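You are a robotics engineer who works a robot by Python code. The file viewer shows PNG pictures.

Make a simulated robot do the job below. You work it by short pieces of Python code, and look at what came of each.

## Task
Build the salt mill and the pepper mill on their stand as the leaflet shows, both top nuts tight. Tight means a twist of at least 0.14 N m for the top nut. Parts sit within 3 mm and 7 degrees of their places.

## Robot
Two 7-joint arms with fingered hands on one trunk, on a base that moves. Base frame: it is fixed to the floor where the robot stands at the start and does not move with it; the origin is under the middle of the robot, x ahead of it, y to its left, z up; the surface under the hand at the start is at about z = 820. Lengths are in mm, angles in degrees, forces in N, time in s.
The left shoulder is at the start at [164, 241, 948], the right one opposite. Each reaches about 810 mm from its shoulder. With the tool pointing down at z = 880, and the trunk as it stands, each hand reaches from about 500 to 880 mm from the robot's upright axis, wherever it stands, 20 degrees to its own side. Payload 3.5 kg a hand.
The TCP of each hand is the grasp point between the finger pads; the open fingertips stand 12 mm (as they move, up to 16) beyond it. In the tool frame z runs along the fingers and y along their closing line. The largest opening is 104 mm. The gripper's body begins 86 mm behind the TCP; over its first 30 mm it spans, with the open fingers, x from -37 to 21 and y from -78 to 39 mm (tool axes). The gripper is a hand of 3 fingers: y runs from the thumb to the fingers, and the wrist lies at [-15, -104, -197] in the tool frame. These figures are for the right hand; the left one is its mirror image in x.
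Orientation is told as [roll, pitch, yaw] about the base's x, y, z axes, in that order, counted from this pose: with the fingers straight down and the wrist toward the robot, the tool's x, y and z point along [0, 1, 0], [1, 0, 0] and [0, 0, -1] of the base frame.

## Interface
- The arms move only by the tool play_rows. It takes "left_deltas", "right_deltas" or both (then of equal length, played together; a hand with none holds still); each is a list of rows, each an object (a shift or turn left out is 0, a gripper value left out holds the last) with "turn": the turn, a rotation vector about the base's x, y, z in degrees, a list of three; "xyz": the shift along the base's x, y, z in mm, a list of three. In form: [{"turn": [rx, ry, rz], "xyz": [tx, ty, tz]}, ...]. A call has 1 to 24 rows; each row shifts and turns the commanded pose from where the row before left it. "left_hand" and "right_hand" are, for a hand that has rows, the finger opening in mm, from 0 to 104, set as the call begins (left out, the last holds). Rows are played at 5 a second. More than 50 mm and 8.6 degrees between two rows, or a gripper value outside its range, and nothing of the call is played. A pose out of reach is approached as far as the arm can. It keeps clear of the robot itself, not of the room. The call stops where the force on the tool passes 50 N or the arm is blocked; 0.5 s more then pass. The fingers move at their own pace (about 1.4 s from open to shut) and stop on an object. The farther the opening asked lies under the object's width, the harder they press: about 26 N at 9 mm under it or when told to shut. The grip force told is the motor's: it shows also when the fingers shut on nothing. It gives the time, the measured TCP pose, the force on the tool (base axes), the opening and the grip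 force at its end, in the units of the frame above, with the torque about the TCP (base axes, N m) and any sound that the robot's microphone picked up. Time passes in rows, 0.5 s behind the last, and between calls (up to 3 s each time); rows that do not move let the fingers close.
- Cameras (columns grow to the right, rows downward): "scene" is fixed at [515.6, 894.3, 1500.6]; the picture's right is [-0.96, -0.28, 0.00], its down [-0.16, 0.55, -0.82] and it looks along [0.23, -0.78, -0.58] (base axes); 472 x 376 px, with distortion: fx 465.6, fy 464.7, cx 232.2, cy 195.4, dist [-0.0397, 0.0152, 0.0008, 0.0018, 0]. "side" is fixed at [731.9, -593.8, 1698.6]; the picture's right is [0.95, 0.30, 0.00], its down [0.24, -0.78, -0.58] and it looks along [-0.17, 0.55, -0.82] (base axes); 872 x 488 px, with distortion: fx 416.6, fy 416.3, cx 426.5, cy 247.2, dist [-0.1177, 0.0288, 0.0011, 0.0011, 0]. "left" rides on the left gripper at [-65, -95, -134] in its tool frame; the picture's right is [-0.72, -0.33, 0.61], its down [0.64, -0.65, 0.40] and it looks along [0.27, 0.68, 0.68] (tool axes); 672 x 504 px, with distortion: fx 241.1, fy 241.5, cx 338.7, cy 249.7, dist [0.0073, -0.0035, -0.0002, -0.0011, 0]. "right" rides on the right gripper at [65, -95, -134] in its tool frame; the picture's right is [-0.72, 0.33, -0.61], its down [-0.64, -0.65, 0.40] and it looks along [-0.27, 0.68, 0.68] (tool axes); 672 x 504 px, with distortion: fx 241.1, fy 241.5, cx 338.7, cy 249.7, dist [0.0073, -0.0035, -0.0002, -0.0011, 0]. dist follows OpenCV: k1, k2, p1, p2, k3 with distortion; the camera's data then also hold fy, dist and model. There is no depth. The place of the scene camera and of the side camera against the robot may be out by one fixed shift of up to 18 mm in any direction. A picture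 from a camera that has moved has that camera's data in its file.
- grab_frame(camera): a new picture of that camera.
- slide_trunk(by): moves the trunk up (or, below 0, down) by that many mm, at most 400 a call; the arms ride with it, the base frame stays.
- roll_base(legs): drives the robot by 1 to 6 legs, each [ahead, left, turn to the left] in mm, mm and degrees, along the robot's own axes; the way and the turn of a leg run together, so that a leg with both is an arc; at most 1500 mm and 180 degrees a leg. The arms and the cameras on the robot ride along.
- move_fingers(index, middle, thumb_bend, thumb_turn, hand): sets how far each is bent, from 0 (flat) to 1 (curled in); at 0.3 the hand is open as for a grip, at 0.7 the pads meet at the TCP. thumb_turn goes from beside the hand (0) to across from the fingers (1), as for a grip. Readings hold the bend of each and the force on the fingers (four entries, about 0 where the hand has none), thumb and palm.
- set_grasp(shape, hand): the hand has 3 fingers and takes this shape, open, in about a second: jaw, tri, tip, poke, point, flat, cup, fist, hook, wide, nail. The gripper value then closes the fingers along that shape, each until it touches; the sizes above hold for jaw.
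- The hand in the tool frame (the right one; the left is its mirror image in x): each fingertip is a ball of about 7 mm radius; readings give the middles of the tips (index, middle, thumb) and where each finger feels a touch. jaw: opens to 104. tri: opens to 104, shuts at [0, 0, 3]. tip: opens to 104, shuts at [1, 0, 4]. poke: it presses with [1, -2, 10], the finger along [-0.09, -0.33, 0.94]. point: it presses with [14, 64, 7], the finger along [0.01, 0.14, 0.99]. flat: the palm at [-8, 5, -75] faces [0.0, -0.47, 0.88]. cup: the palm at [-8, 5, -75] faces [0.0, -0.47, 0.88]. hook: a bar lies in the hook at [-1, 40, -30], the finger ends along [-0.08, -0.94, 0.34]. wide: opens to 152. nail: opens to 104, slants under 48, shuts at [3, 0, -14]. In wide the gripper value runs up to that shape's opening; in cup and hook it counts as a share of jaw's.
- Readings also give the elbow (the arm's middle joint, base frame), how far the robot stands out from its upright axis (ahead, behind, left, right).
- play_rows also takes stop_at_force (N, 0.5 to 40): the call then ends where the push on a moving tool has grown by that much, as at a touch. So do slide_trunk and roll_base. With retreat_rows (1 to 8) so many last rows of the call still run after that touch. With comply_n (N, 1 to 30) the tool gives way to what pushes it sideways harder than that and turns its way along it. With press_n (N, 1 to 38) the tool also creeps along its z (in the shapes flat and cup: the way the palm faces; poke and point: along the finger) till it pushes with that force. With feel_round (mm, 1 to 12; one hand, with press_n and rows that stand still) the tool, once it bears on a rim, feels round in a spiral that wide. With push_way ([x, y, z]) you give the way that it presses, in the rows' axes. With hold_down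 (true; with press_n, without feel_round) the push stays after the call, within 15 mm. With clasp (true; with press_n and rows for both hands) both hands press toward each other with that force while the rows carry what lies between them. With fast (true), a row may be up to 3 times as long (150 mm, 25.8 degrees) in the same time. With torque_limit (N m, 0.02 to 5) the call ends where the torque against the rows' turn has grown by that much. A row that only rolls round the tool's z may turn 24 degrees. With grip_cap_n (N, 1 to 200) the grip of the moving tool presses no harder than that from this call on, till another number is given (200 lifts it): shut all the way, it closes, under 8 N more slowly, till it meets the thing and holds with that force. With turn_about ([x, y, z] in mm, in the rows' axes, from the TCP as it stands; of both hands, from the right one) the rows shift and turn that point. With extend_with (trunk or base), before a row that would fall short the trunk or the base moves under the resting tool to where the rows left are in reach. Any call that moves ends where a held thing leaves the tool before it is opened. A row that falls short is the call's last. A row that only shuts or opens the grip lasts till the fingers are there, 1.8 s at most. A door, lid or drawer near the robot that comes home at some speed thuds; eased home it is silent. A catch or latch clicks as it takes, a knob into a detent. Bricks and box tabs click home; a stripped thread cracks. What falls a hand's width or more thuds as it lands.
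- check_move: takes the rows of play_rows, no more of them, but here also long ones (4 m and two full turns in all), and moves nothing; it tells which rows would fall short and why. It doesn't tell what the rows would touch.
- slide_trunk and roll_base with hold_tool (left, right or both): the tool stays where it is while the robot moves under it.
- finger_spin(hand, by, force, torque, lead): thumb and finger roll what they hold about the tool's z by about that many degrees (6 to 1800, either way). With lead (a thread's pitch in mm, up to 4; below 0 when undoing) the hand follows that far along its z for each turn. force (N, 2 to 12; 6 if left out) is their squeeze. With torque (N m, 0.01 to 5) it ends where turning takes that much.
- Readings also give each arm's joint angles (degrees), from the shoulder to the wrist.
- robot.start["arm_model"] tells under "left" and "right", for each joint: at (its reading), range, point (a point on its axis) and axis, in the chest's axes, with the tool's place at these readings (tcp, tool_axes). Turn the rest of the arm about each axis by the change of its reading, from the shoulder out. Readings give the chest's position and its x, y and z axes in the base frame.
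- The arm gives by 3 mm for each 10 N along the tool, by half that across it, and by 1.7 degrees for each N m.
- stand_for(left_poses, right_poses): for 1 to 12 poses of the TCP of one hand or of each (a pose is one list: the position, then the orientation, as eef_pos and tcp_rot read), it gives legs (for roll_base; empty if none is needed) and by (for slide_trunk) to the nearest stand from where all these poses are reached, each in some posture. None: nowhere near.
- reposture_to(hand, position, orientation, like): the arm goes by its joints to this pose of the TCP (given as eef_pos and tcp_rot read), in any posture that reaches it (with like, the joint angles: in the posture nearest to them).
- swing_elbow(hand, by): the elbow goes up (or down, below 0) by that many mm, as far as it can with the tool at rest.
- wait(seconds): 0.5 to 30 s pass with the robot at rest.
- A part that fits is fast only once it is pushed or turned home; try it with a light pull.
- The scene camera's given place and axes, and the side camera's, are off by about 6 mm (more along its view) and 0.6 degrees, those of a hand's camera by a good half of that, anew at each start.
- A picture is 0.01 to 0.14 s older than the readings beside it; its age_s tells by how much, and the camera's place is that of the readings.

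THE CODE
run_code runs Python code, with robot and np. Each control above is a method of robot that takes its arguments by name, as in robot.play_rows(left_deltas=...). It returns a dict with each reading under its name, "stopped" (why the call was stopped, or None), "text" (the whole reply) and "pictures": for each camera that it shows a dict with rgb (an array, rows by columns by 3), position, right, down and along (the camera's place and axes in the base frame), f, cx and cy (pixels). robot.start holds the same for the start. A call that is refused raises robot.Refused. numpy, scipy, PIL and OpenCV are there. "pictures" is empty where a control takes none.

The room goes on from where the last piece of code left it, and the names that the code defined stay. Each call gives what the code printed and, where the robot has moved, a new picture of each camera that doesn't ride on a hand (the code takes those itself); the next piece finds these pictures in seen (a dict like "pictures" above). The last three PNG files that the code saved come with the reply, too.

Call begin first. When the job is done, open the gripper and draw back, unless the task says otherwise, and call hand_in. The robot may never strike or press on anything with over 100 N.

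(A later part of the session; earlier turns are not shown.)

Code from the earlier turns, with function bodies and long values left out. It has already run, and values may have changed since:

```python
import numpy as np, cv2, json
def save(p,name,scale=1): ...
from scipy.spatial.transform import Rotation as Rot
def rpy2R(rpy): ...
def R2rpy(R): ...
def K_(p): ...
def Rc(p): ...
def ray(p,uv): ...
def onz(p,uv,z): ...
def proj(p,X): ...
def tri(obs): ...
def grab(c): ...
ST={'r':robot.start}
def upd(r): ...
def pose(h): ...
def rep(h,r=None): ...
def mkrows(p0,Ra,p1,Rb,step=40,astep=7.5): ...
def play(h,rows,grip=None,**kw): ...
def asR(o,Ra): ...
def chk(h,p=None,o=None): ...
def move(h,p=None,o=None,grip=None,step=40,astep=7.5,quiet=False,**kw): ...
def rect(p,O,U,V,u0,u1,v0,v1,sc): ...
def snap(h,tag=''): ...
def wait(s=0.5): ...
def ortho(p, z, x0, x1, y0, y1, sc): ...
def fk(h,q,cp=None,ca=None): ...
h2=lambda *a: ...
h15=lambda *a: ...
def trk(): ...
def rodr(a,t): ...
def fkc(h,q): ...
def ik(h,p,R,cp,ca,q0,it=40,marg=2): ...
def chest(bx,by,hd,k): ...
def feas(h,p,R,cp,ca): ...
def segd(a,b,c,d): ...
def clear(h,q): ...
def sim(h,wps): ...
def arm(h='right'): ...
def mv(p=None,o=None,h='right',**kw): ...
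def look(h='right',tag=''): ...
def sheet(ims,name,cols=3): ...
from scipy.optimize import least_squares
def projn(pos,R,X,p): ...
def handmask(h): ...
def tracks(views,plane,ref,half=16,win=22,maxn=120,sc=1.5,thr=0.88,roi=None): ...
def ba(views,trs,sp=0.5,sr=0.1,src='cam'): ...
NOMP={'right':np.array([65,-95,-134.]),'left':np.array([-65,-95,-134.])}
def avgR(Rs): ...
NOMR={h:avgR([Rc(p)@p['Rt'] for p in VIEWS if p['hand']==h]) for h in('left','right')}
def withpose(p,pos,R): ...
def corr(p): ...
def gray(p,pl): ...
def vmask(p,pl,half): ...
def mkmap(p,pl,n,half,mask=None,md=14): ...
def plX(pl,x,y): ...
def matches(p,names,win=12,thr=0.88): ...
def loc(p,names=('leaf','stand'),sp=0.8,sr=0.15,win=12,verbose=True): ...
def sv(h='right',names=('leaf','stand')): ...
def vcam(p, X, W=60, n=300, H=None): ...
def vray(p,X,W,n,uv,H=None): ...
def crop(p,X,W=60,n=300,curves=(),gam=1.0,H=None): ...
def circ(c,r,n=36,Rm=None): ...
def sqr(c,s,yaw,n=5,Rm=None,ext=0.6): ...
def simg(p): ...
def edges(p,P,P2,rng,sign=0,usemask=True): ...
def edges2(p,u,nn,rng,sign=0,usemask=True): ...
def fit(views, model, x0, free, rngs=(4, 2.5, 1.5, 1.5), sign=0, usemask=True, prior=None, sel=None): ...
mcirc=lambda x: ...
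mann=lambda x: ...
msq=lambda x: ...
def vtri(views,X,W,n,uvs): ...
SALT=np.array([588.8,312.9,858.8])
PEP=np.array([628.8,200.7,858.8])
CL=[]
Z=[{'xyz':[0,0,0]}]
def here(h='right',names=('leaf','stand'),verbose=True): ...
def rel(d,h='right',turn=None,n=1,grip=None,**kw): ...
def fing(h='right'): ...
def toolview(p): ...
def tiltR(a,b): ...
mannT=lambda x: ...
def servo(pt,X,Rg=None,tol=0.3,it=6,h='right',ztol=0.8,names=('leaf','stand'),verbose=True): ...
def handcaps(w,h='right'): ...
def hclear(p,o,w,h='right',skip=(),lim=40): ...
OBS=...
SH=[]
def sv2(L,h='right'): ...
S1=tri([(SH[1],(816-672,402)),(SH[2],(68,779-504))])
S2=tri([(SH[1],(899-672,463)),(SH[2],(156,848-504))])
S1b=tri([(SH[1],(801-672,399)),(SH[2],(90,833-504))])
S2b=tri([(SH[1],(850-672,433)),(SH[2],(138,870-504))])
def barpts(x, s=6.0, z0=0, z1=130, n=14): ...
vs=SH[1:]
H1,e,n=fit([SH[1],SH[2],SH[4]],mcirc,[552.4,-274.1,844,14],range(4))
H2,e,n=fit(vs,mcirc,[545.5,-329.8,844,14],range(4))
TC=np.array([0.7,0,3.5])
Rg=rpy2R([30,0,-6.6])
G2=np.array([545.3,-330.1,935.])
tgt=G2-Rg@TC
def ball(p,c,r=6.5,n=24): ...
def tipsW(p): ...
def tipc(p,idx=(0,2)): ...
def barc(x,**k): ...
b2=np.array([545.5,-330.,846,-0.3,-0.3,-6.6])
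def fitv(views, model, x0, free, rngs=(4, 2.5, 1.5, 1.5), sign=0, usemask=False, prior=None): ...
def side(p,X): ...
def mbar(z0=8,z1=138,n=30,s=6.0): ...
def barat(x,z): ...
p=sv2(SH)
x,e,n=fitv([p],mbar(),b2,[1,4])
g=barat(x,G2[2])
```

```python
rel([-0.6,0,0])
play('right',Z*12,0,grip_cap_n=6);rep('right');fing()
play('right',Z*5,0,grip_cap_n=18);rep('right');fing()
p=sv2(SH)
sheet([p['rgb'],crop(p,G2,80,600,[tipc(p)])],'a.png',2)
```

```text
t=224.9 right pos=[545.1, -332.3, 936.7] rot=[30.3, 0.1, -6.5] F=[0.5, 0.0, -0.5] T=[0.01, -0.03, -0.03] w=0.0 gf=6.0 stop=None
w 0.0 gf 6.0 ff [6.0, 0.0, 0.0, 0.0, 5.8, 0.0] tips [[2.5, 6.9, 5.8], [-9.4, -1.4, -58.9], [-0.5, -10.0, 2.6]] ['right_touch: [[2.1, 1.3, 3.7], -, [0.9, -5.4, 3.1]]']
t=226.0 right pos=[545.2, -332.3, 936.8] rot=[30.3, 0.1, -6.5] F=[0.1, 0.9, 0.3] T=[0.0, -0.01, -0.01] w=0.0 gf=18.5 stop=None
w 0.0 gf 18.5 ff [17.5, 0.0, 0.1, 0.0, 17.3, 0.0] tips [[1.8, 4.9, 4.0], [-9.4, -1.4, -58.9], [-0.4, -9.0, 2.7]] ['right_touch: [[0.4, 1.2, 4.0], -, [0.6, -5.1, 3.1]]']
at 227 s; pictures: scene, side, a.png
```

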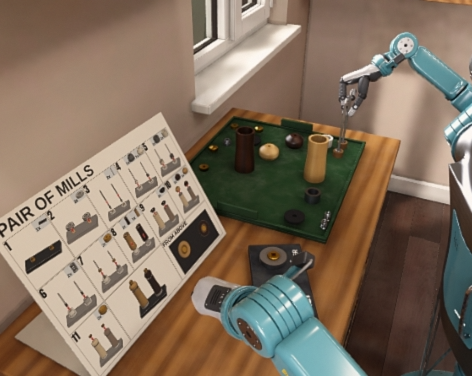

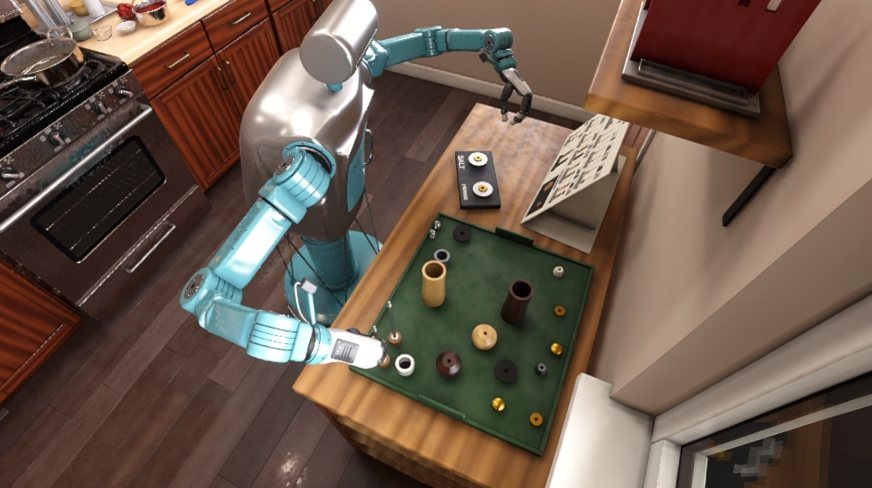

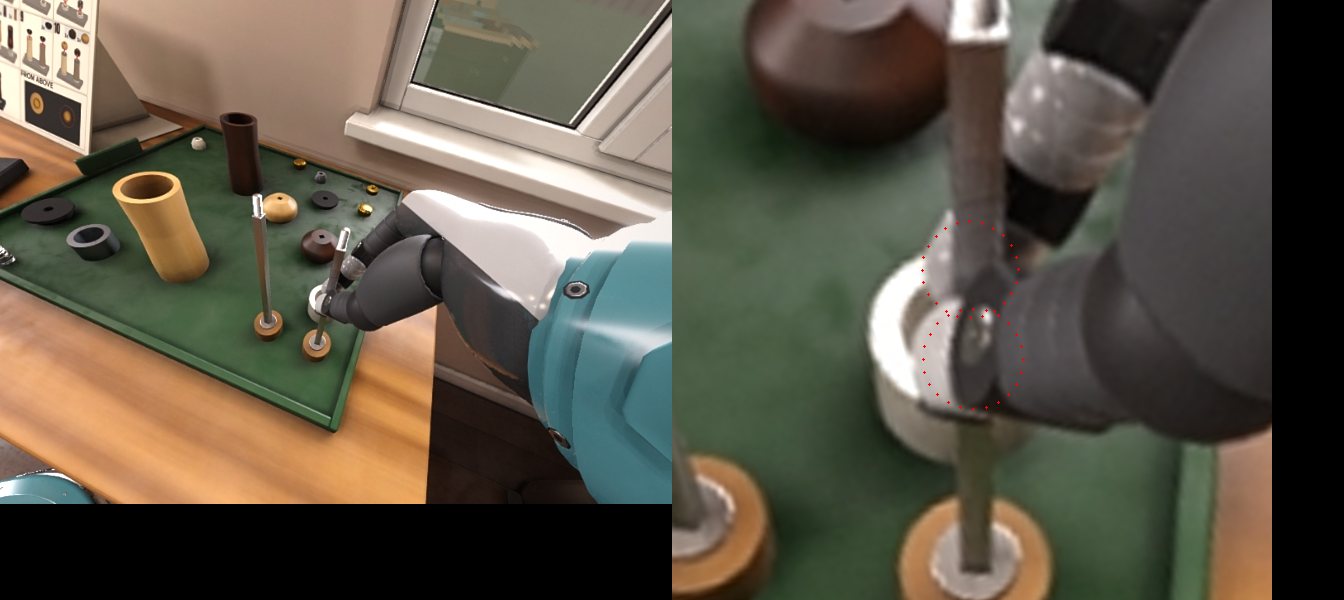

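```python
rel([0,0,8],n=4,stop_at_force=6);rep('right');pa=sv2(SH)
rel([0,0,22],n=6,stop_at_force=6);rep('right');fing();p=sv2(SH)
sheet([p['rgb'],crop(pa,G2-[0,0,80],80,500),crop(p,G2-[0,0,60],80,500)],'a.png',3)
```

```text
t=227.8 right pos=[544.6, -331.1, 945.2] rot=[30.3, 0.1, -6.6] F=[0.2, -0.3, -1.2] T=[0.01, 0.0, -0.03] w=0.0 gf=17.8 stop=None
t=230.0 right pos=[544.7, -332.4, 968.1] rot=[30.3, 0.1, -6.6] F=[-0.8, 0.3, 0.1] T=[-0.01, -0.03, -0.05] w=0.0 gf=18.3 stop=None
w 0.0 gf 18.3 ff [17.2, 0.1, 0.0, 0.1, 17.4, 0.1] tips [[1.8, 4.9, 4.0], [-9.4, -1.4, -58.9], [-0.4, -9.0, 2.7]] ['right_touch: [[0.3, 1.0, 3.8], -, [-0.4, -4.5, 2.6]]']
at 230 s; pictures: scene, side
```

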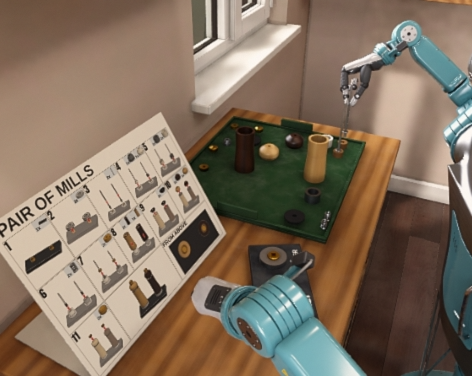

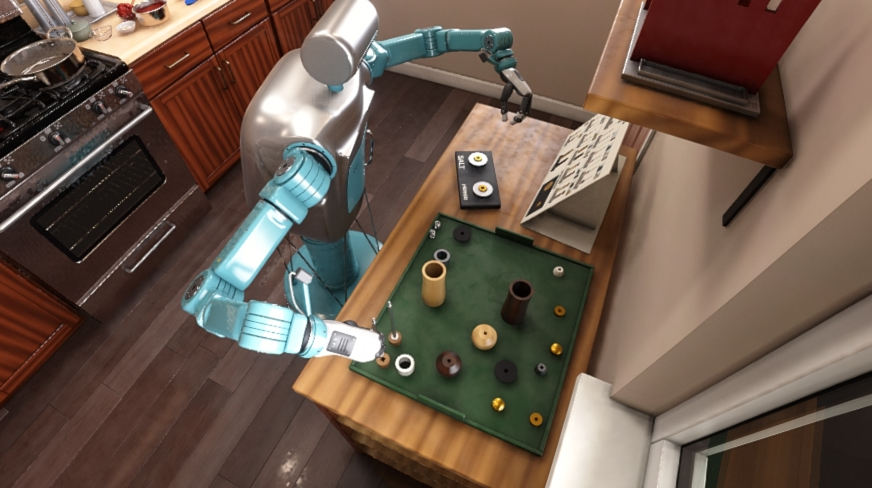

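```python
sheet([p['rgb'],crop(pa,G2-[0,0,80],80,500),crop(p,G2-[0,0,60],80,500)],'c.png',3)
import os;print(os.listdir('.'))
```

```text
['now.json', '.link', 'r.png', 'sd.png', '.new', 'a.png', '.mark', 'c.png', 's.png', '.shown', 'l.png', 'printed.txt', 'pics', 'b.png']
at 230 s; pictures: none, as the robot has not moved
```

```python
sheet([crop(pa,G2-[0,0,80],80,500),crop(p,G2-[0,0,60],80,500),p['rgb'][:,100:600]],'a.png',3)
```

```text
at 230 s; pictures: a.png
```

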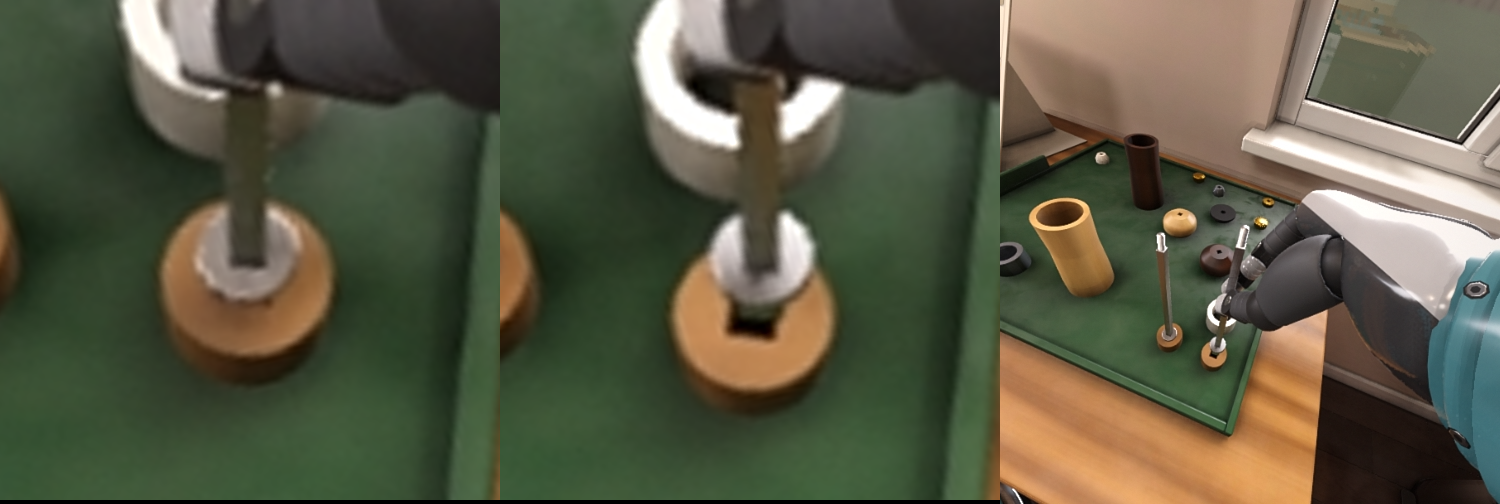

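```python
del OBS['sh2'];OBS['sh1']=(552,-275,1004,5)
mv([545,-335,1135],Rg,step=25)
W=[([590,-150,1135],[30,0,0]),([610,50,1120],[30,0,10]),([600,200,1050],[30,0,19.5]),([589,313,1000],[30,0,19.5]),([589,313,955],[30,0,19.5])]
sim('right',W)
mv(*W[0],step=25);fing()
upd(robot.swing_elbow(hand='right',by=60));arm();fing()
sim('right',W[1:])
```

```text
t=232.3 right pos=[545.2, -336.2, 1134.7] rot=[29.9, -0.1, -6.6] F=[0.0, 0.1, -0.3] T=[-0.01, 0.01, 0.02] w=0.0 gf=17.8 stop=None
q [139.1, 97.0, -56.7, 86.6, 103.2, -112.5, 26.8] elbow [311.6, -379.7, 1049.3] chest [215.7, 153.2, 1048.1] {}
[590, -150, 1135] err 0 q [136.  87. -62. 111. 109. -95.  54.] elbow [ 358. -370. 1074.] {}
[610, 50, 1120] err 0 q [132.  61. -68. 118. 101. -82.  75.] elbow [ 466. -302. 1126.] {}
[600, 200, 1050] err 0 q [126.  40. -76. 119.  85. -70.  87.] elbow [ 537. -207. 1130.] {'sh1': 67}
[589, 313, 1000] err 0 q [122.  19. -83. 111.  71. -67. 100.] elbow [ 567. -102. 1126.] {}
[589, 313, 955] err 0 q [118.  20. -87. 114.  64. -65. 104.] elbow [ 573. -103. 1102.] {}
t=234.3 right pos=[590.7, -149.2, 1133.3] rot=[29.8, 0.3, 0.0] F=[-0.1, -1.2, -0.5] T=[-0.01, 0.02, 0.02] w=0.0 gf=17.8 stop=None
q [131.4, 86.9, -58.2, 111.2, 109.1, -95.4, 53.7] elbow [359.4, -368.6, 1075.5] chest [215.6, 153.1, 1048.2] {}
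w 0.0 gf 17.8 ff [17.3, 0.0, 0.0, 0.1, 17.1, 0.1] tips [[1.8, 4.9, 4.0], [-9.4, -1.4, -58.9], [1.7, -9.2, 2.3]] ['right_touch: [[0.8, 1.2, 4.2], -, [0.8, -5.2, 2.9]]']
q [131.4, 87.1, -58.2, 111.3, 109.2, -95.2, 53.8] elbow [358.4, -366.5, 1076.2] chest [215.5, 153.2, 1048.2] {}
w 0.0 gf 17.9 ff [17.2, 0.1, 0.0, 0.1, 17.0, 0.0] tips [[1.8, 4.9, 4.0], [-9.4, -1.4, -58.9], [1.7, -9.2, 2.3]] ['right_touch: [[1.4, 1.5, 3.8], -, [0.7, -4.9, 2.8]]']
[610, 50, 1120] err 0 q [129.  60. -64. 118. 100. -84.  76.] elbow [ 471. -299. 1120.] {'sh1': 74}
[600, 200, 1050] err 0 q [123.  39. -72. 119.  84. -73.  87.] elbow [ 542. -204. 1120.] {'sh1': 58}
[589, 313, 1000] err 0 q [120.  19. -80. 111.  70. -70.  99.] elbow [ 570.  -99. 1114.] {}
[589, 313, 955] err 0 q [115.  19. -84. 114.  63. -68. 103.] elbow [ 575. -102. 1090.] {'bodyL': 68}
at 235 s; pictures: scene, side
```

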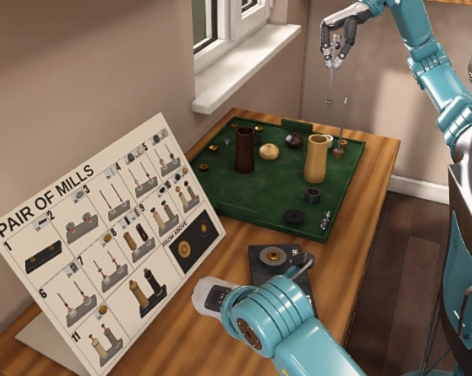

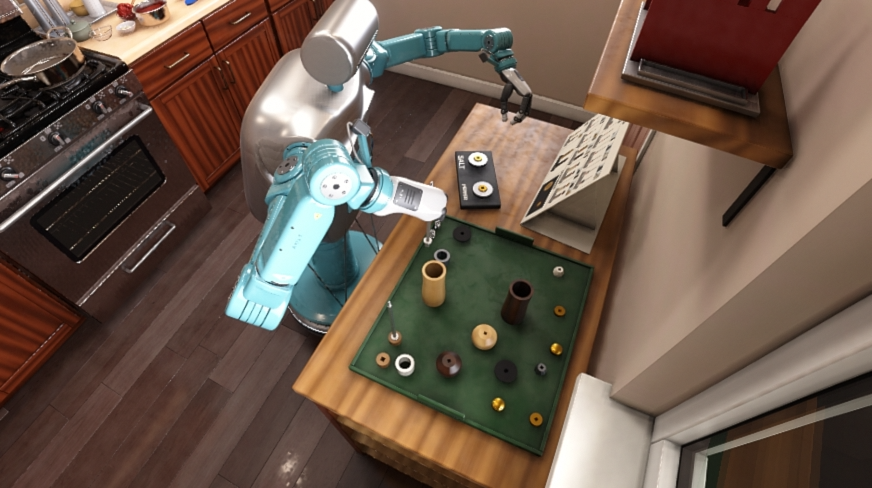

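```python
mv(*W[1],step=25)
upd(robot.swing_elbow(hand='right',by=50));arm();fing()
sim('right',W[2:])
def leftpose(C,o):
    R=rpy2R(o);return np.array(C,float)-R@NOMP['left'],R
def lproj(C,o,X):
    R=rpy2R(o);return projn(np.array(C,float),NOMR['left']@R.T,np.atleast_2d(np.array(X,float)),CL[0])
for C,o in [([540,470,930],[0,-45,-35]),([560,480,940],[-30,-35,-20]),([560,480,950],[-40,-25,-15]),([560,480,960],[-50,-15,0]),([570,480,960],[-60,-10,0])]:
    P_,R_=leftpose(C,o);print(C,o,P_,lproj(C,o,[SALT,PEP,SALT+[0,0,160],PEP+[0,0,160]]).round().tolist(),chk('left',P_,R_)['text'].split('\n')[0][:100])
```

```text
t=237.0 right pos=[607.9, 50.3, 1119.8] rot=[29.9, -0.3, 9.8] F=[0.5, -0.4, -0.4] T=[0.01, 0.01, -0.02] w=0.0 gf=17.6 stop=None
q [130.5, 61.0, -65.7, 119.0, 99.9, -82.4, 75.6] elbow [467.3, -299.8, 1124.5] chest [214.3, 153.3, 1050.2] {'sh1': 80}
q [159.3, 62.6, -100.1, 118.9, 108.5, -68.4, 72.0] elbow [421.7, -314.6, 1167.7] chest [216.1, 153.7, 1048.9] {}
w 0.0 gf 17.8 ff [17.0, 0.0, 0.0, 0.0, 17.1, 0.0] tips [[1.8, 4.9, 4.0], [-9.4, -1.4, -58.9], [1.7, -9.2, 2.3]] ['right_touch: [[1.1, 0.8, 4.8], -, [0.5, -5.1, 3.5]]']
[600, 200, 1050] err 0 q [ 149.   40. -103.  120.   95.  -50.   87.] elbow [ 492. -216. 1207.] {}
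[589, 313, 1000] err 0 q [ 144.   18. -106.  111.   81.  -46.  107.] elbow [ 524. -102. 1217.] {}
[589, 313, 955] err 0 q [ 140.   17. -110.  114.   71.  -44.  115.] elbow [ 536.  -95. 1200.] {}
[540, 470, 930] [0, -45, -35] [709.93 430.37 902.42] [[696.0, 166.0], [638.0, 117.0], [435.0, -125.0], [490.0, -49.0]] every row is in reach
[560, 480, 940] [-30, -35, -20] [709.53 414.18 872.81] [[654.0, 272.0], [609.0, 209.0], [613.0, -141.0], [583.0, -13.0]] every row is in reach
[560, 480, 950] [-40, -25, -15] [692.72 406.82 859.25] [[592.0, 303.0], [575.0, 235.0], [681.0, -110.0], [617.0, 8.0]] every row is in reach
[560, 480, 960] [-50, -15, 0] [686.94 419.13 853.29] [[603.0, 366.0], [617.0, 289.0], [825.0, -20.0], [774.0, 47.0]] every row is in reach
[570, 480, 960] [-60, -10, 0] [684.97 396.45 855.08] [[546.0, 397.0], [562.0, 322.0], [859.0, 66.0], [732.0, 132.0]] every row is in reach
at 238 s; pictures: scene, side
```

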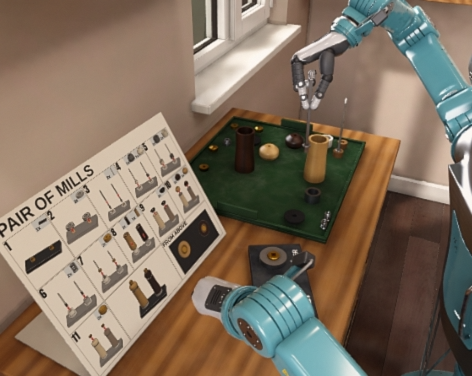

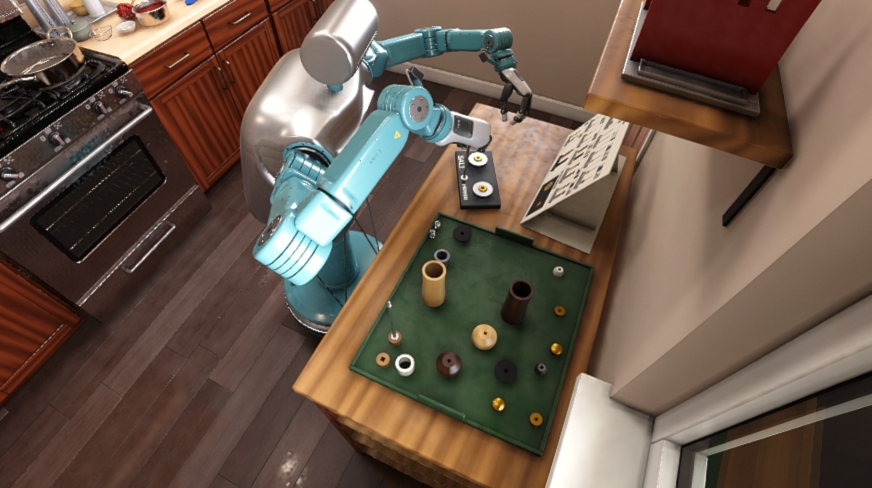

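```python
C,o=[550,460,965],[-30,-25,-25];P_,R_=leftpose(C,o);print(P_,lproj(C,o,[SALT,PEP,SALT+[0,0,100],PEP+[0,0,160]]).round().tolist());sim('left',[(P_,R_)])
mv(P_,R_,h='left');LLOW=(P_,R_)
mv(*W[2],step=25);mv([589,311,1020],[30,0,19.5],step=25);mv([589,311,990],[30,0,19.5],step=20);fing()
p=here();pl=here('left')
sheet([p['rgb'],pl['rgb']],'b.png',2)
sheet([crop(p,SALT+[0,0,30],70,600),crop(pl,SALT+[0,0,30],70,600)],'a.png',2)
```

```text
[680.4  387.38 870.52] [[540.0, 288.0], [528.0, 215.0], [543.0, 98.0], [526.0, 0.0]]
[680.4  387.38 870.52] err 0 q [ 66.  52. -47.  98. 106. -42. -11.] elbow [317. 645. 929.] {}
t=240.2 left pos=[681.6, 387.7, 873.3] rot=[-29.9, -24.9, -24.8] F=[0.0, -1.2, 0.3] T=[0.01, 0.01, 0.03] w=10.3 gf=0.1 stop=None
q [66.3, 51.9, -45.8, 97.8, 104.6, -43.2, -10.1] elbow [316.5, 643.4, 927.4] chest [215.7, 153.6, 1049.0] {}
t=242.1 right pos=[599.0, 199.4, 1049.8] rot=[30.1, 0.2, 19.9] F=[-0.5, -0.3, -1.5] T=[0.03, -0.02, 0.0] w=0.0 gf=18.3 stop=None
q [143.2, 40.8, -96.3, 119.2, 93.4, -55.3, 86.8] elbow [504.1, -218.3, 1186.5] chest [215.6, 153.5, 1048.9] {}
t=243.5 right pos=[589.2, 310.4, 1021.6] rot=[29.9, 0.0, 19.5] F=[0.6, -0.4, -1.0] T=[-0.02, -0.02, 0.01] w=0.0 gf=18.2 stop=None
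q [139.9, 19.2, -98.6, 109.5, 82.4, -52.6, 102.4] elbow [535.0, -107.8, 1205.1] chest [214.8, 153.0, 1050.9] {}
t=244.3 right pos=[589.8, 311.3, 990.0] rot=[30.1, 0.0, 19.4] F=[-0.7, 0.5, 0.2] T=[-0.01, 0.02, 0.03] w=0.0 gf=18.0 stop=None
q [138.5, 19.0, -101.7, 112.2, 76.6, -50.2, 107.2] elbow [539.3, -106.1, 1193.7] chest [215.6, 153.5, 1048.1] {}
w 0.0 gf 18.0 ff [17.4, 0.1, 0.1, 0.1, 17.5, 0.0] tips [[0.9, 5.9, 4.9], [-9.4, -1.4, -58.9], [0.5, -8.8, 2.7]] ['right_touch: [[1.1, 2.4, 3.8], -, [0.7, -4.1, 4.1]]']
loc {'leaf': (22, 0.08), 'stand': (20, 0.06)} tcp [589.99 310.8  989.53] rpy [29.99 -0.07 19.4 ] d [-0.17 -0.54 -0.36]
loc {'leaf': (78, 0.1), 'stand': (9, 0.12)} tcp [680.51 385.76 874.45] rpy [-29.93 -24.81 -24.93] d [ 0.6  -2.64  0.75]
at 245 s; pictures: scene, side, b.png, a.png
```

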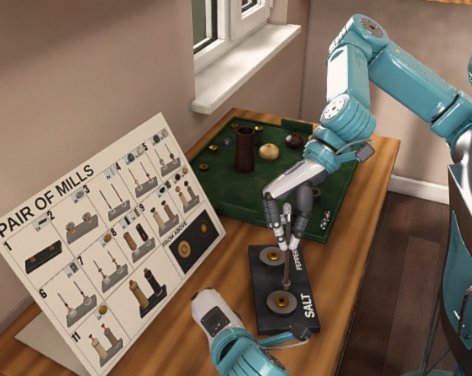

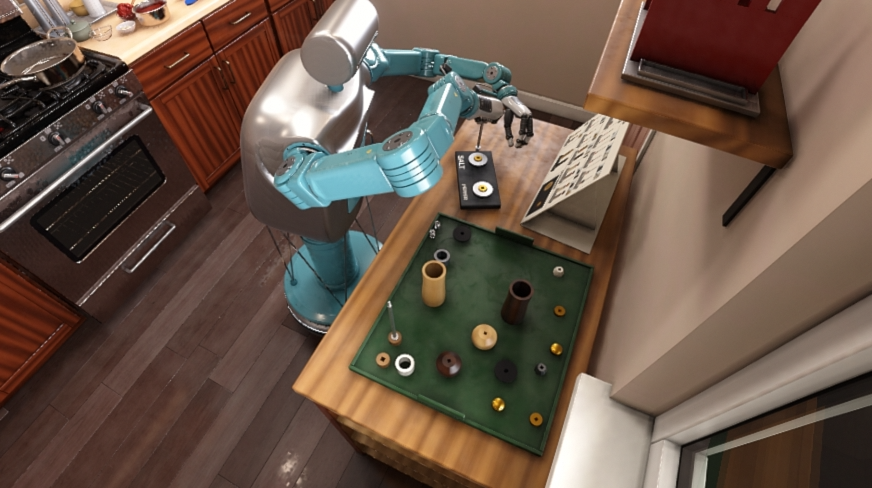

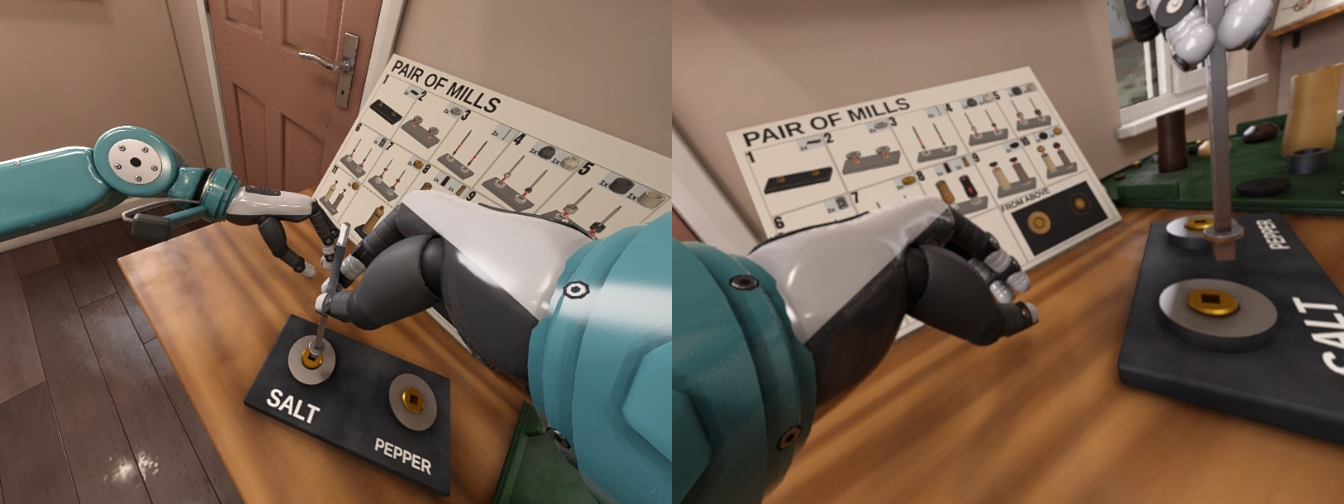

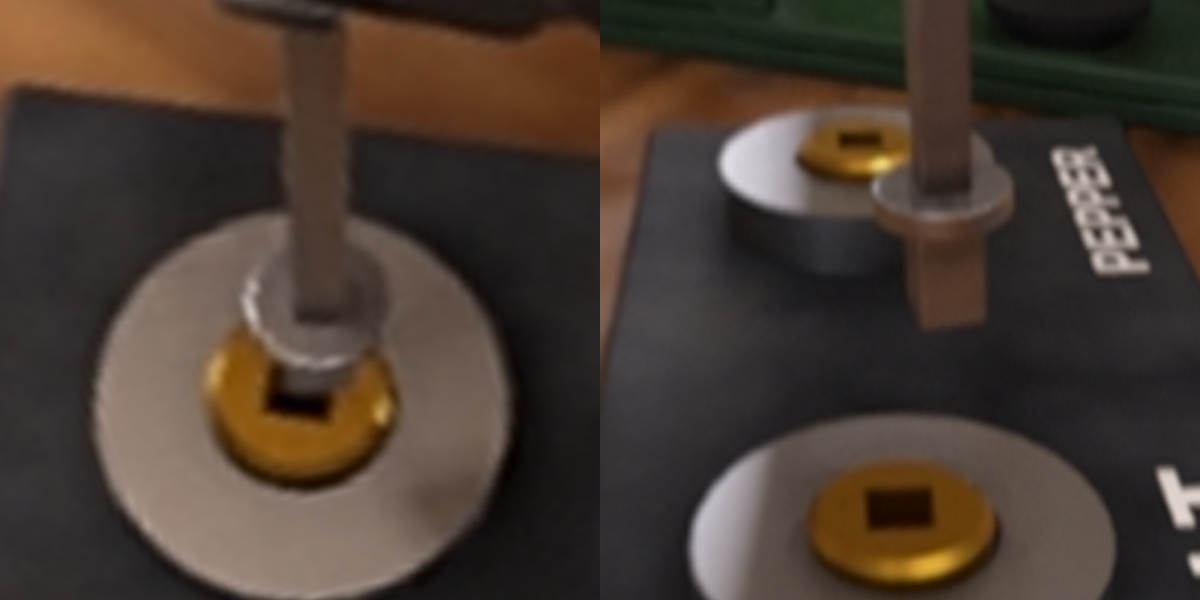

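```python
def shR(x): return Rot.from_rotvec([-x[4]/100,x[3]/100,0]).as_matrix()@Rot.from_euler('z',x[5],degrees=True).as_matrix()
def vedges(s,z0,z1,n): 
    t=np.linspace(z0,z1,n);return [np.c_[0*t+a*s/2,0*t+b*s/2,t] for a,b in((1,1),(-1,1),(-1,-1),(1,-1))]
def mshaft(zr=((8,70,16),(105,138,10)),foot=True,collar=True,FL=15,inner=False):
    # x: collar-top centre, lean x, lean y, yaw
    def m(x,p,xs_):
        R=shR(x);Rs=shR(xs_);u=Rs.T@side(p,xs_);a=Rs.T@(xs_[:3]-p['position']);P=[];N=[]
        parts=[(6.0,)+z for z in zr]
        if foot and p['hand']=='left':parts.append((8.0,-FL+1.5,-8,8))
        for s_,z0,z1,n in parts:
            B=vedges(s_,z0,z1,n);k=int(np.argmax([b[0]@u for b in B]));P+=[B[k],B[(k+2)%4]];N+=[B[k]+.1*u,B[(k+2)%4]-.1*u]
        if collar:
            C=circ([0,0,0],8,32);ah=a*[1,1,0]/np.linalg.norm(a[:2]);keep=(np.abs(C@u)>4.5)&(C@ah>-2);C1=C[keep];P.append(C1);N.append(C1*1.02)
            C2=C[(C@ah<-2)&(np.abs(C@u)>(4.5 if p['hand']=='left' else -1))]+[0,0,-2.5];P.append(C2);N.append(C2*[1.02,1.02,1])
        if foot and p['hand']=='left':
            k=int(np.argmin([np.array(v)@a for v in((1,0,0),(0,1,0),(-1,0,0),(0,-1,0))]));E=np.c_[np.full(6,4.),np.linspace(-3,3,6),np.full(6,-FL)]@Rot.from_euler('z',90*k,degrees=True).as_matrix().T
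            P.append(E);N.append(E-[0,0,.1])
        return x[:3]+np.vstack(P)@R.T,x[:3]+np.vstack(N)@R.T
    return m
def shwire(x,FL=15):
    R=shR(x);return x[:3]+np.vstack(vedges(8,-FL,-2.5,5)+[sqr([0,0,-FL],8,0,5,ext=1),sqr([0,0,0],6,0,5,ext=1),circ([0,0,0],8,24)]+vedges(6,0,141,30))@R.T
c0,e=vtri([p,pl],SALT+[0,0,30],70,600,[(316,300),(343,186)]);print(c0,e)
g=p['tv']+p['Rv']@np.array([1,-1.5,3.5]);ln=(g-c0)[:2]/(g-c0)[2]*100;print(g,ln)
for y0 in (10,19.5,29):
    x,e,n=fitv([p,pl],mshaft(),list(c0)+list(ln)+[y0],range(6),rngs=(2.5,2,1.5,1.5));print(x,e,n)
sheet([crop(q,x[:3],36,500,cv,gam=.8) for cv in ([],[shwire(x)]) for q in (p,pl)],'a.png',2)
```

```text
[584.86 308.86 902.1 ] [0.010251097430301885, 0.010251097430225826]
[587.7  312.77 987.  ] [3.35 4.61]
[584.87 308.58 900.84   3.69   4.47   5.3 ] 0.35 123
[585.11 308.36 900.45   3.72   3.89  25.65] 0.21 129
[585.11 308.35 900.42   3.71   3.92  25.68] 0.22 128
at 245 s; pictures: a.png
```

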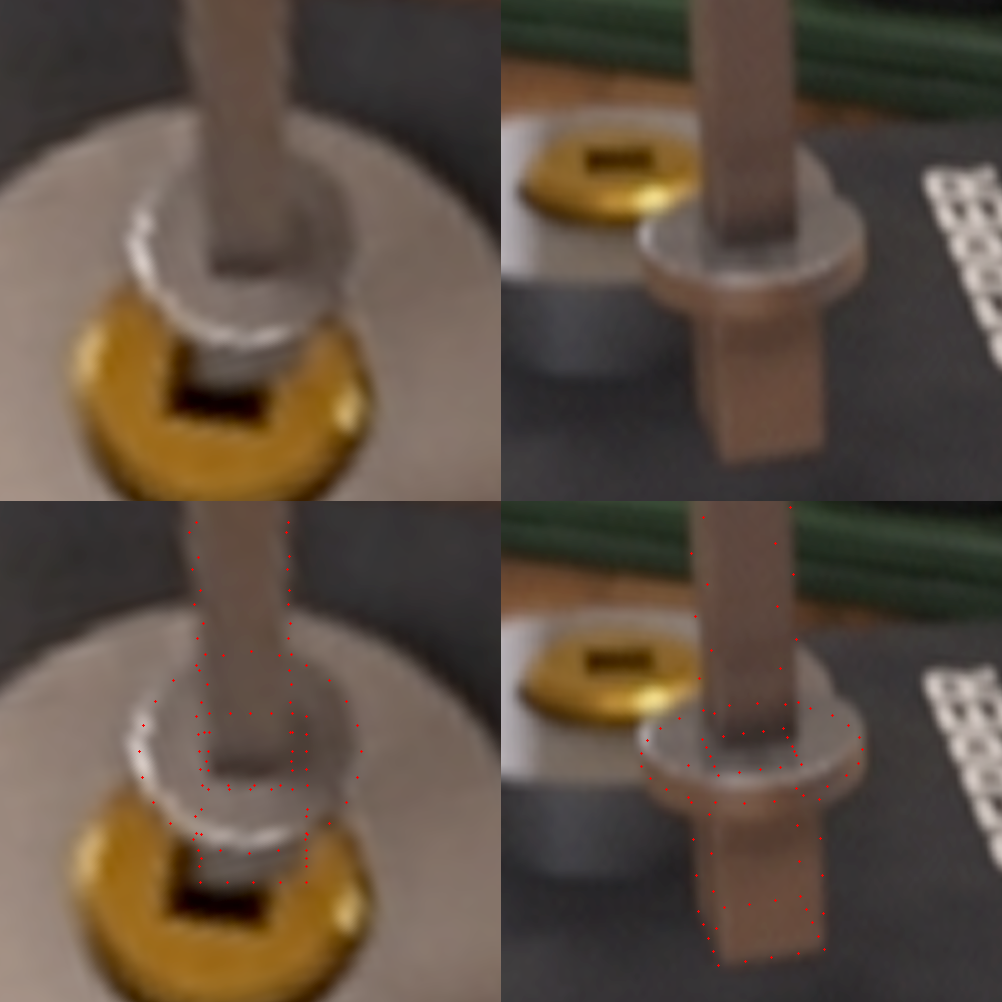

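```python
def Rz(a): return Rot.from_euler('z',a,degrees=True).as_matrix()
def intool(p,c,R): return p['Rv'].T@(np.array(c)-p['tv']),p['Rv'].T@R
def shx(p,pt,Rp):
    R=p['Rv']@Rp;a=R[:,2];x=np.r_[p['tv']+p['Rv']@pt,a[0]*100,a[1]*100,0];M=shR(x).T@R;x[5]=np.degrees(np.arctan2(M[1,0],M[0,0]));return x
x[5]=26.5
pt,Rp=intool(p,x[:3],shR(x))
p=servo(pt,SALT+[0,0,15+8],Rz(19.5)@Rp.T,it=2);pl=here('left')
x,e,n=fitv([p,pl],mshaft(),shx(p,pt,Rp),range(6),rngs=(2,1.5,1.5));print(x,e,n)
sheet([crop(q,SALT+[0,0,12],36,500,cv,gam=.8) for cv in ([],[shwire(x),sqr(SALT,8.4,19.5,5,ext=1)]) for q in (p,pl)],'a.png',2)
```

```text
servo 0 err [  3.63   4.52 -18.59] rot [ 2.13 -2.22 -6.98]
  servo 1 err [ 0.6  -0.34 -0.06] rot [ 0.24 -0.18 -0.08]
  servo 2 err [ 0.65 -0.41 -0.24] rot [ 0.23 -0.14 -0.09]
loc {'leaf': (78, 0.1), 'stand': (9, 0.08)} tcp [680.53 385.84 874.47] rpy [-29.92 -24.8  -24.93] d [ 0.61 -2.63  0.77]
[586.53 313.55 882.68   1.98   0.21  17.19] 0.28 116
at 248 s; pictures: scene, side, a.png
```

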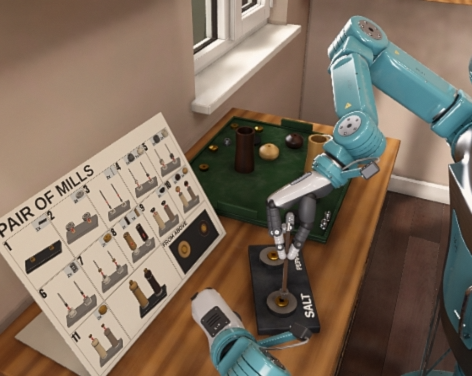

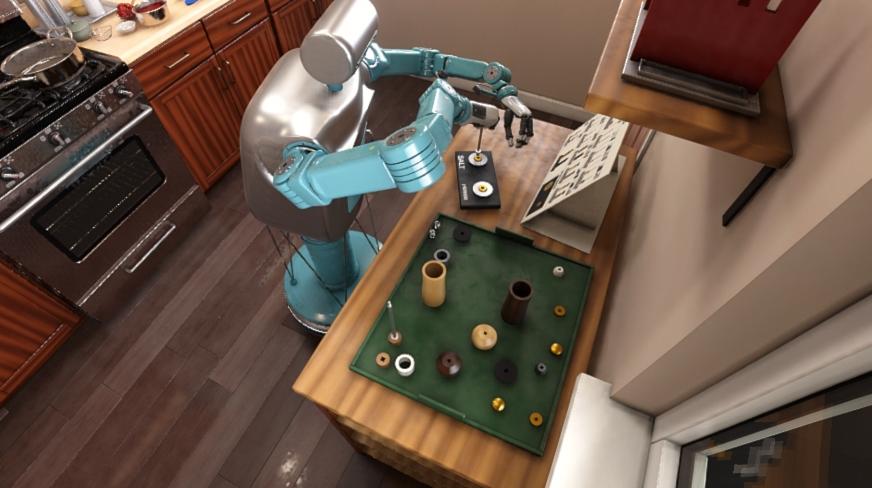

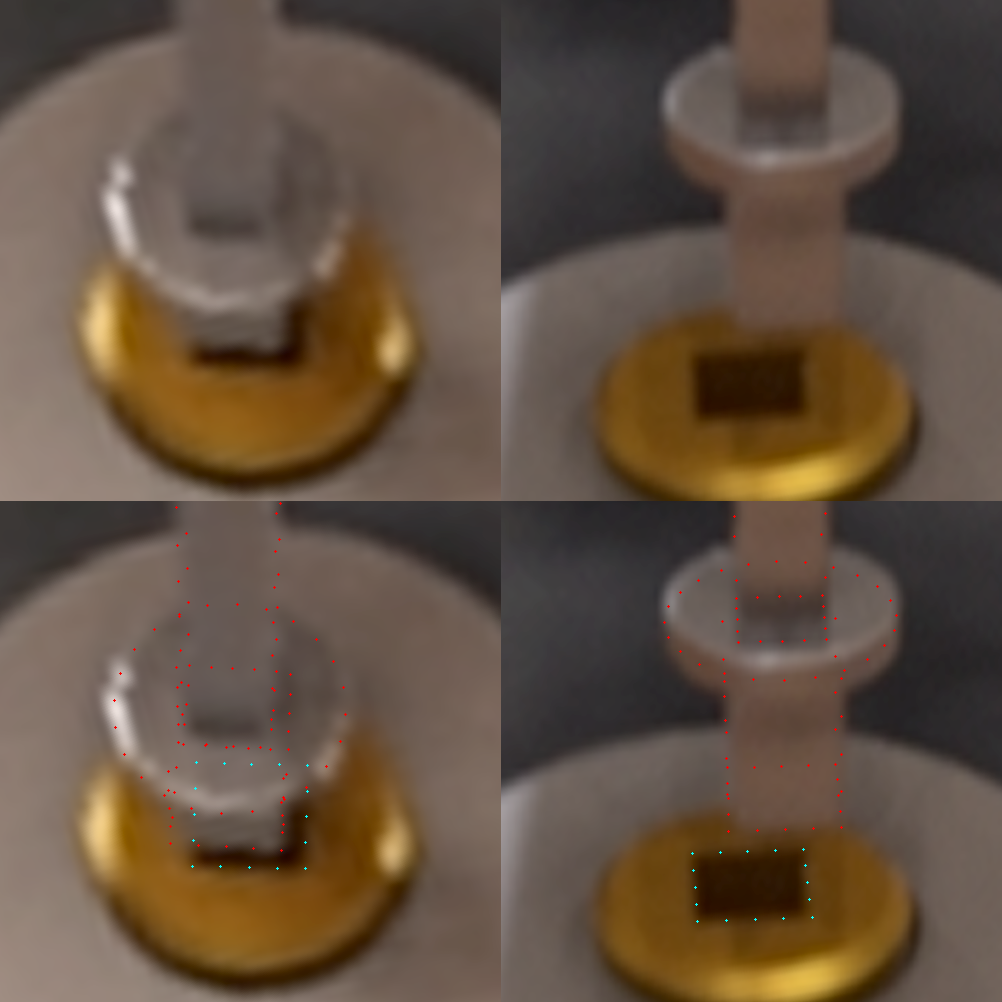

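```python
def meas_shaft(pt,Rp,yawfix=False):
    p=here(verbose=False);pl=loc(snap('left'),verbose=False)
    x,e,n=fitv([p,pl],mshaft(),shx(p,pt,Rp),range(6),rngs=(2.5,1.5,1.5),prior=[.02,.02,.02,.02,.02,0.3]);return p,pl,x,e
pt,Rp=intool(p,x[:3],shR(x))
for k in range(3):
    wait(1);p,pl,x,e=meas_shaft(pt,Rp);pt,Rp=intool(p,x[:3],shR(x));print(x,e,pt)
def shaft_servo(pt,Rp,S,hz,it=6,tol=0.2,yaw=19.5):
    for k in range(it+1):
        p,pl,x,e=meas_shaft(pt,Rp);pt,Rp=intool(p,x[:3],shR(x))
        foot=x[:3]+shR(x)@[0,0,-15];er=S+[0,0,hz]-foot;rv=Rot.from_matrix(Rz(yaw)@shR(x).T).as_rotvec(degrees=True)
        print(k,x,e,'foot err',er,'rot',rv)
        if (np.linalg.norm(er[:2])<tol and abs(er[2])<0.8 and np.linalg.norm(rv[:2])<0.8 and abs(rv[2])<1.5) or k==it:break
        if np.linalg.norm(rv[:2])<0.6:rv[:2]=0
        if abs(rv[2])<1.2:rv[2]=0
        Rd=Rot.from_rotvec(rv,degrees=True).as_matrix()
        if np.linalg.norm(er)<1.5:
            er*=0.7
            if abs(er[2])<0.5:er[2]=0
        d=er+(foot-p['tv'])-Rd@(foot-p['tv'])
        rel(d,turn=rv,n=int(max(1,np.ceil(np.linalg.norm(rv)/5),np.ceil(np.linalg.norm(d)/10))))
    return p,pl,x,pt,Rp
p,pl,x,pt,Rp=shaft_servo(pt,Rp,SALT,3)
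sheet([crop(q,SALT+[0,0,8],36,500,cv,gam=.8) for cv in ([],[shwire(x),sqr(SALT,8.4,19.5,5,ext=1)]) for q in (p,pl)],'a.png',2)
```

```text
[586.41 313.42 884.44   2.17   0.47  17.81] 0.26 [-43.43  -7.11  74.93]
[587.64 313.19 882.6    0.75   0.3   18.39] 0.31 [-44.81  -6.03  76.3 ]
[587.52 313.21 882.79   0.81   0.3   18.92] 0.27 [-44.69  -6.13  76.16]
0 [587.56 313.23 882.73   0.73   0.24  18.9 ] 0.29 foot err [ 1.35 -0.3  -5.93] rot [ 0.14 -0.42  0.6 ]
1 [589.18 312.39 876.74   1.11   0.09  17.63] 0.31 foot err [-0.21  0.52  0.06] rot [ 0.06 -0.64  1.87]
2 [589.42 313.1  876.56  -0.29  -0.08  20.26] 0.23 foot err [-0.66 -0.21  0.24] rot [-0.05  0.17 -0.76]
3 [588.57 312.84 876.5   -0.35  -0.1   20.6 ] 0.25 foot err [0.18 0.04 0.3 ] rot [-0.05  0.2  -1.1 ]
at 256 s; pictures: scene, side, a.png
```

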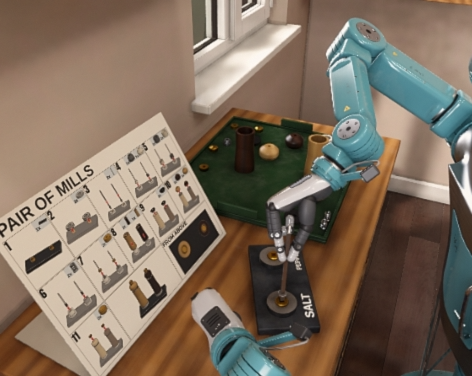

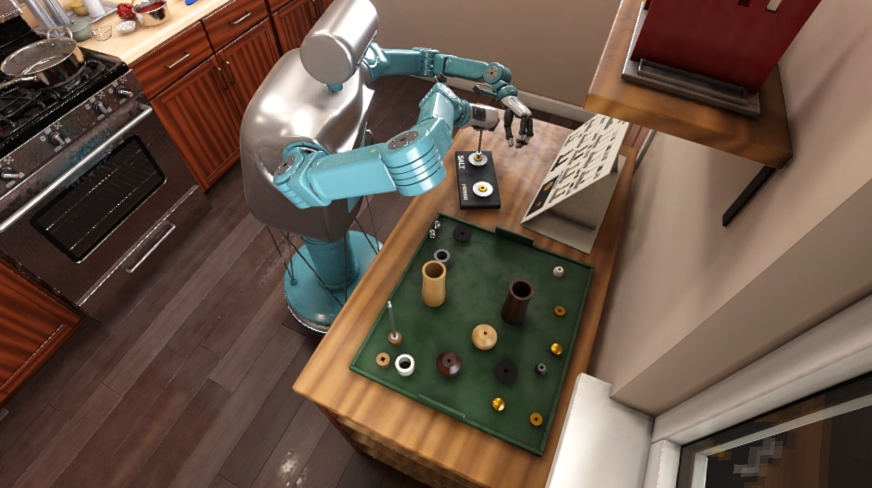

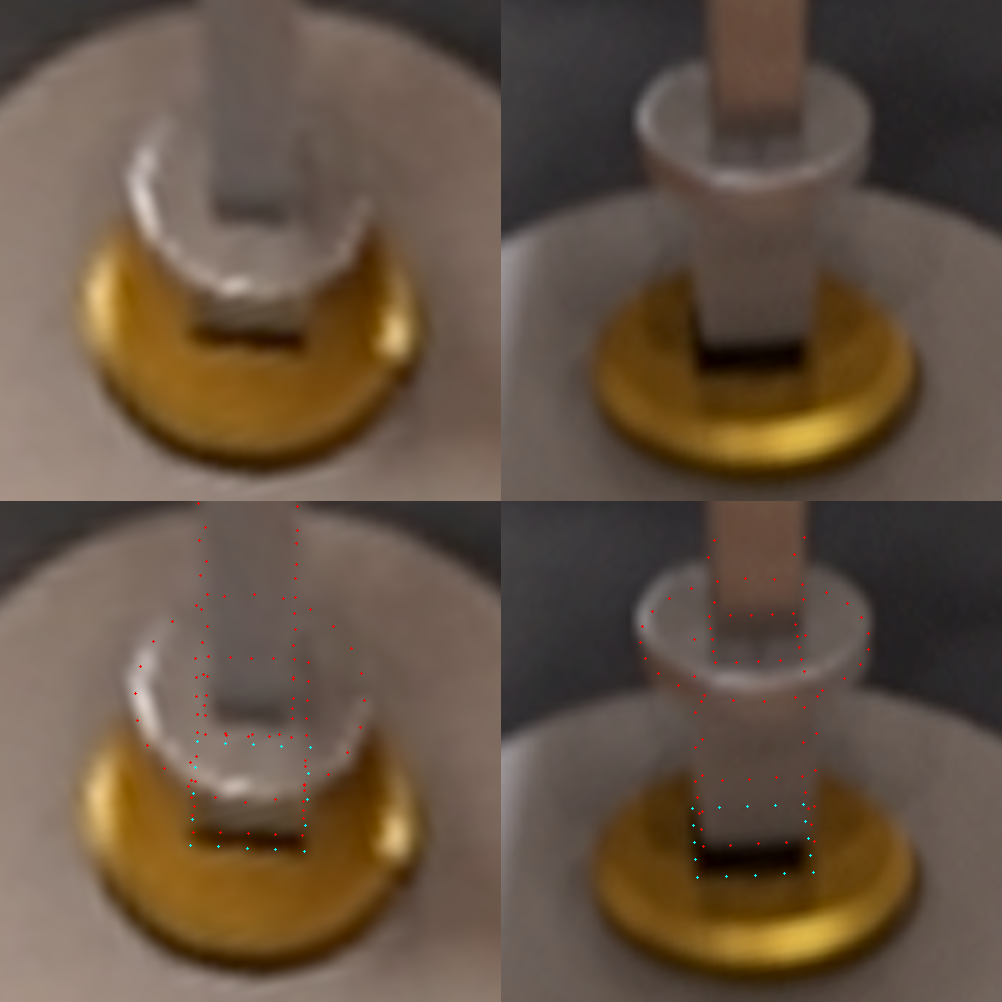

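```python
r=rel([0,0,-7],n=7,stop_at_force=3);rep('right');fing()
p,pl,x,e=meas_shaft(pt,Rp);print(x,e)
sheet([crop(q,SALT+[0,0,8],36,500,gam=.8) for q in (p,pl)],'a.png',2)
```

```text
t=258.1 right pos=[589.3, 312.2, 958.7] rot=[31.3, -3.4, 14.1] F=[-1.0, 0.3, -1.3] T=[0.01, 0.0, 0.01] w=0.0 gf=18.3 stop=None
w 0.0 gf 18.3 ff [18.0, 0.1, 0.0, 0.1, 18.0, 0.0] tips [[0.9, 5.9, 4.9], [-9.4, -1.4, -58.9], [0.8, -8.3, 3.3]] ['right_touch: [[0.8, 1.7, 3.8], -, [0.4, -3.5, 3.1]]']
[588.61 313.02 869.33   0.13   0.14  21.18] 0.22
at 259 s; pictures: scene, side, a.png
```

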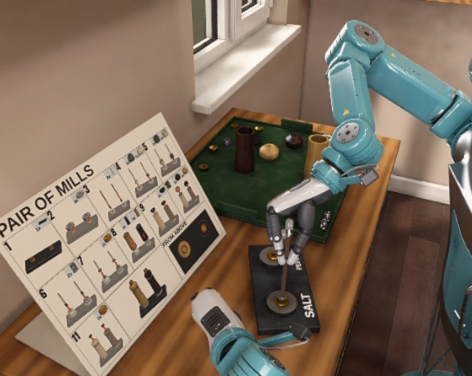

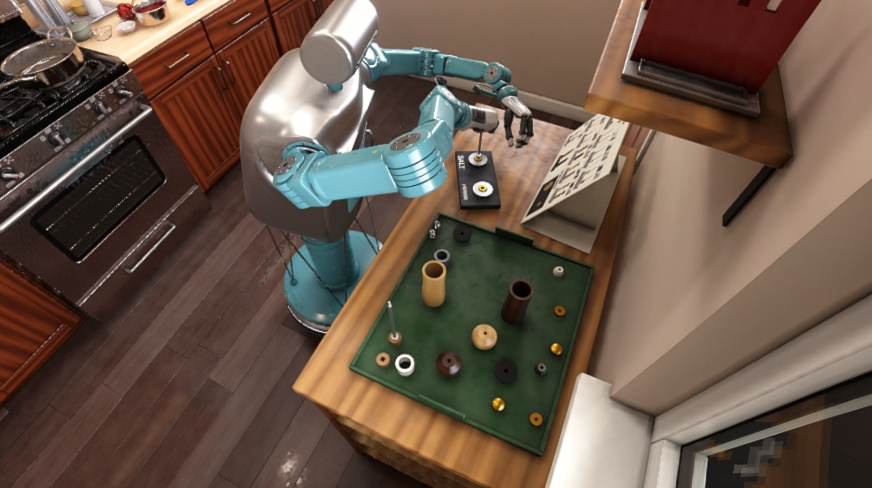

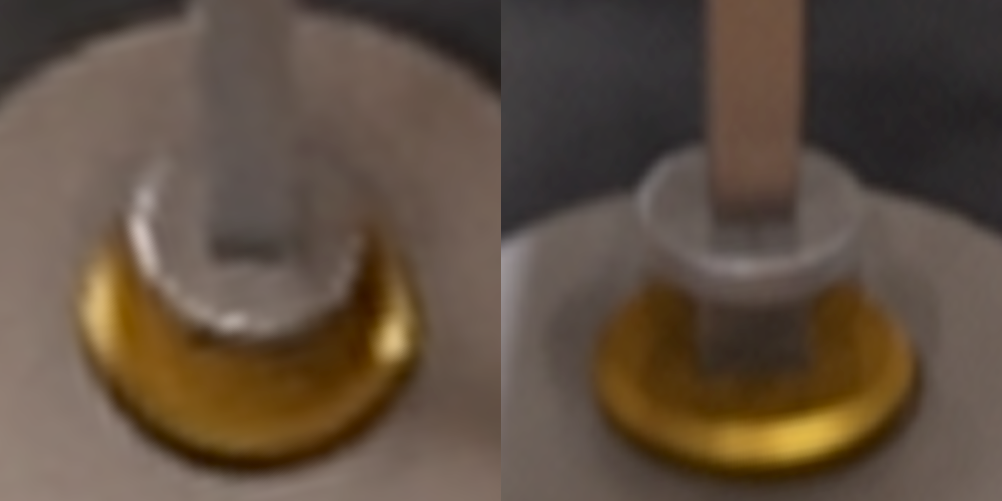

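```python
r=rel([0,0,-12],n=10,stop_at_force=6);rep('right');fing();print(r['text'][-300:])
p,pl,x,e=meas_shaft(pt,Rp);print(x,e)
sheet([crop(q,SALT+[0,0,8],36,500,gam=.8) for q in (p,pl)],'a.png',2)
```

```text
t=261.1 right pos=[589.7, 311.8, 947.3] rot=[31.4, -3.6, 14.0] F=[1.0, 0.4, 3.4] T=[-0.01, -0.03, 0.04] w=0.0 gf=17.8 stop=None
w 0.0 gf 17.8 ff [19.1, 0.0, 0.0, 0.0, 18.7, 0.0] tips [[0.9, 5.9, 4.9], [-9.4, -1.4, -58.9], [1.1, -9.1, 3.3]] ['right_touch: [[0.3, 1.5, 3.3], -, [0.5, -3.6, 3.7]]']
n about the tool's z of: [130.0, -360.0]
trunk travel left (down, up): [-143.0, 611.0]
robot x, y, heading: [113.4, 134.8, 10.2]
stands out: [653.0, 240.0, 542.0, 365.0]
chest position: [215.2, 152.8, 1050.5]
chest axes: [[0.9439, 0.167, -0.2848], [-0.1742, 0.9847, 0.0001], [0.2804, 0.0495, 0.9586]]
[588.19 313.01 863.37  -0.77   0.32  20.07] 0.21
at 262 s; pictures: scene, side, a.png
```

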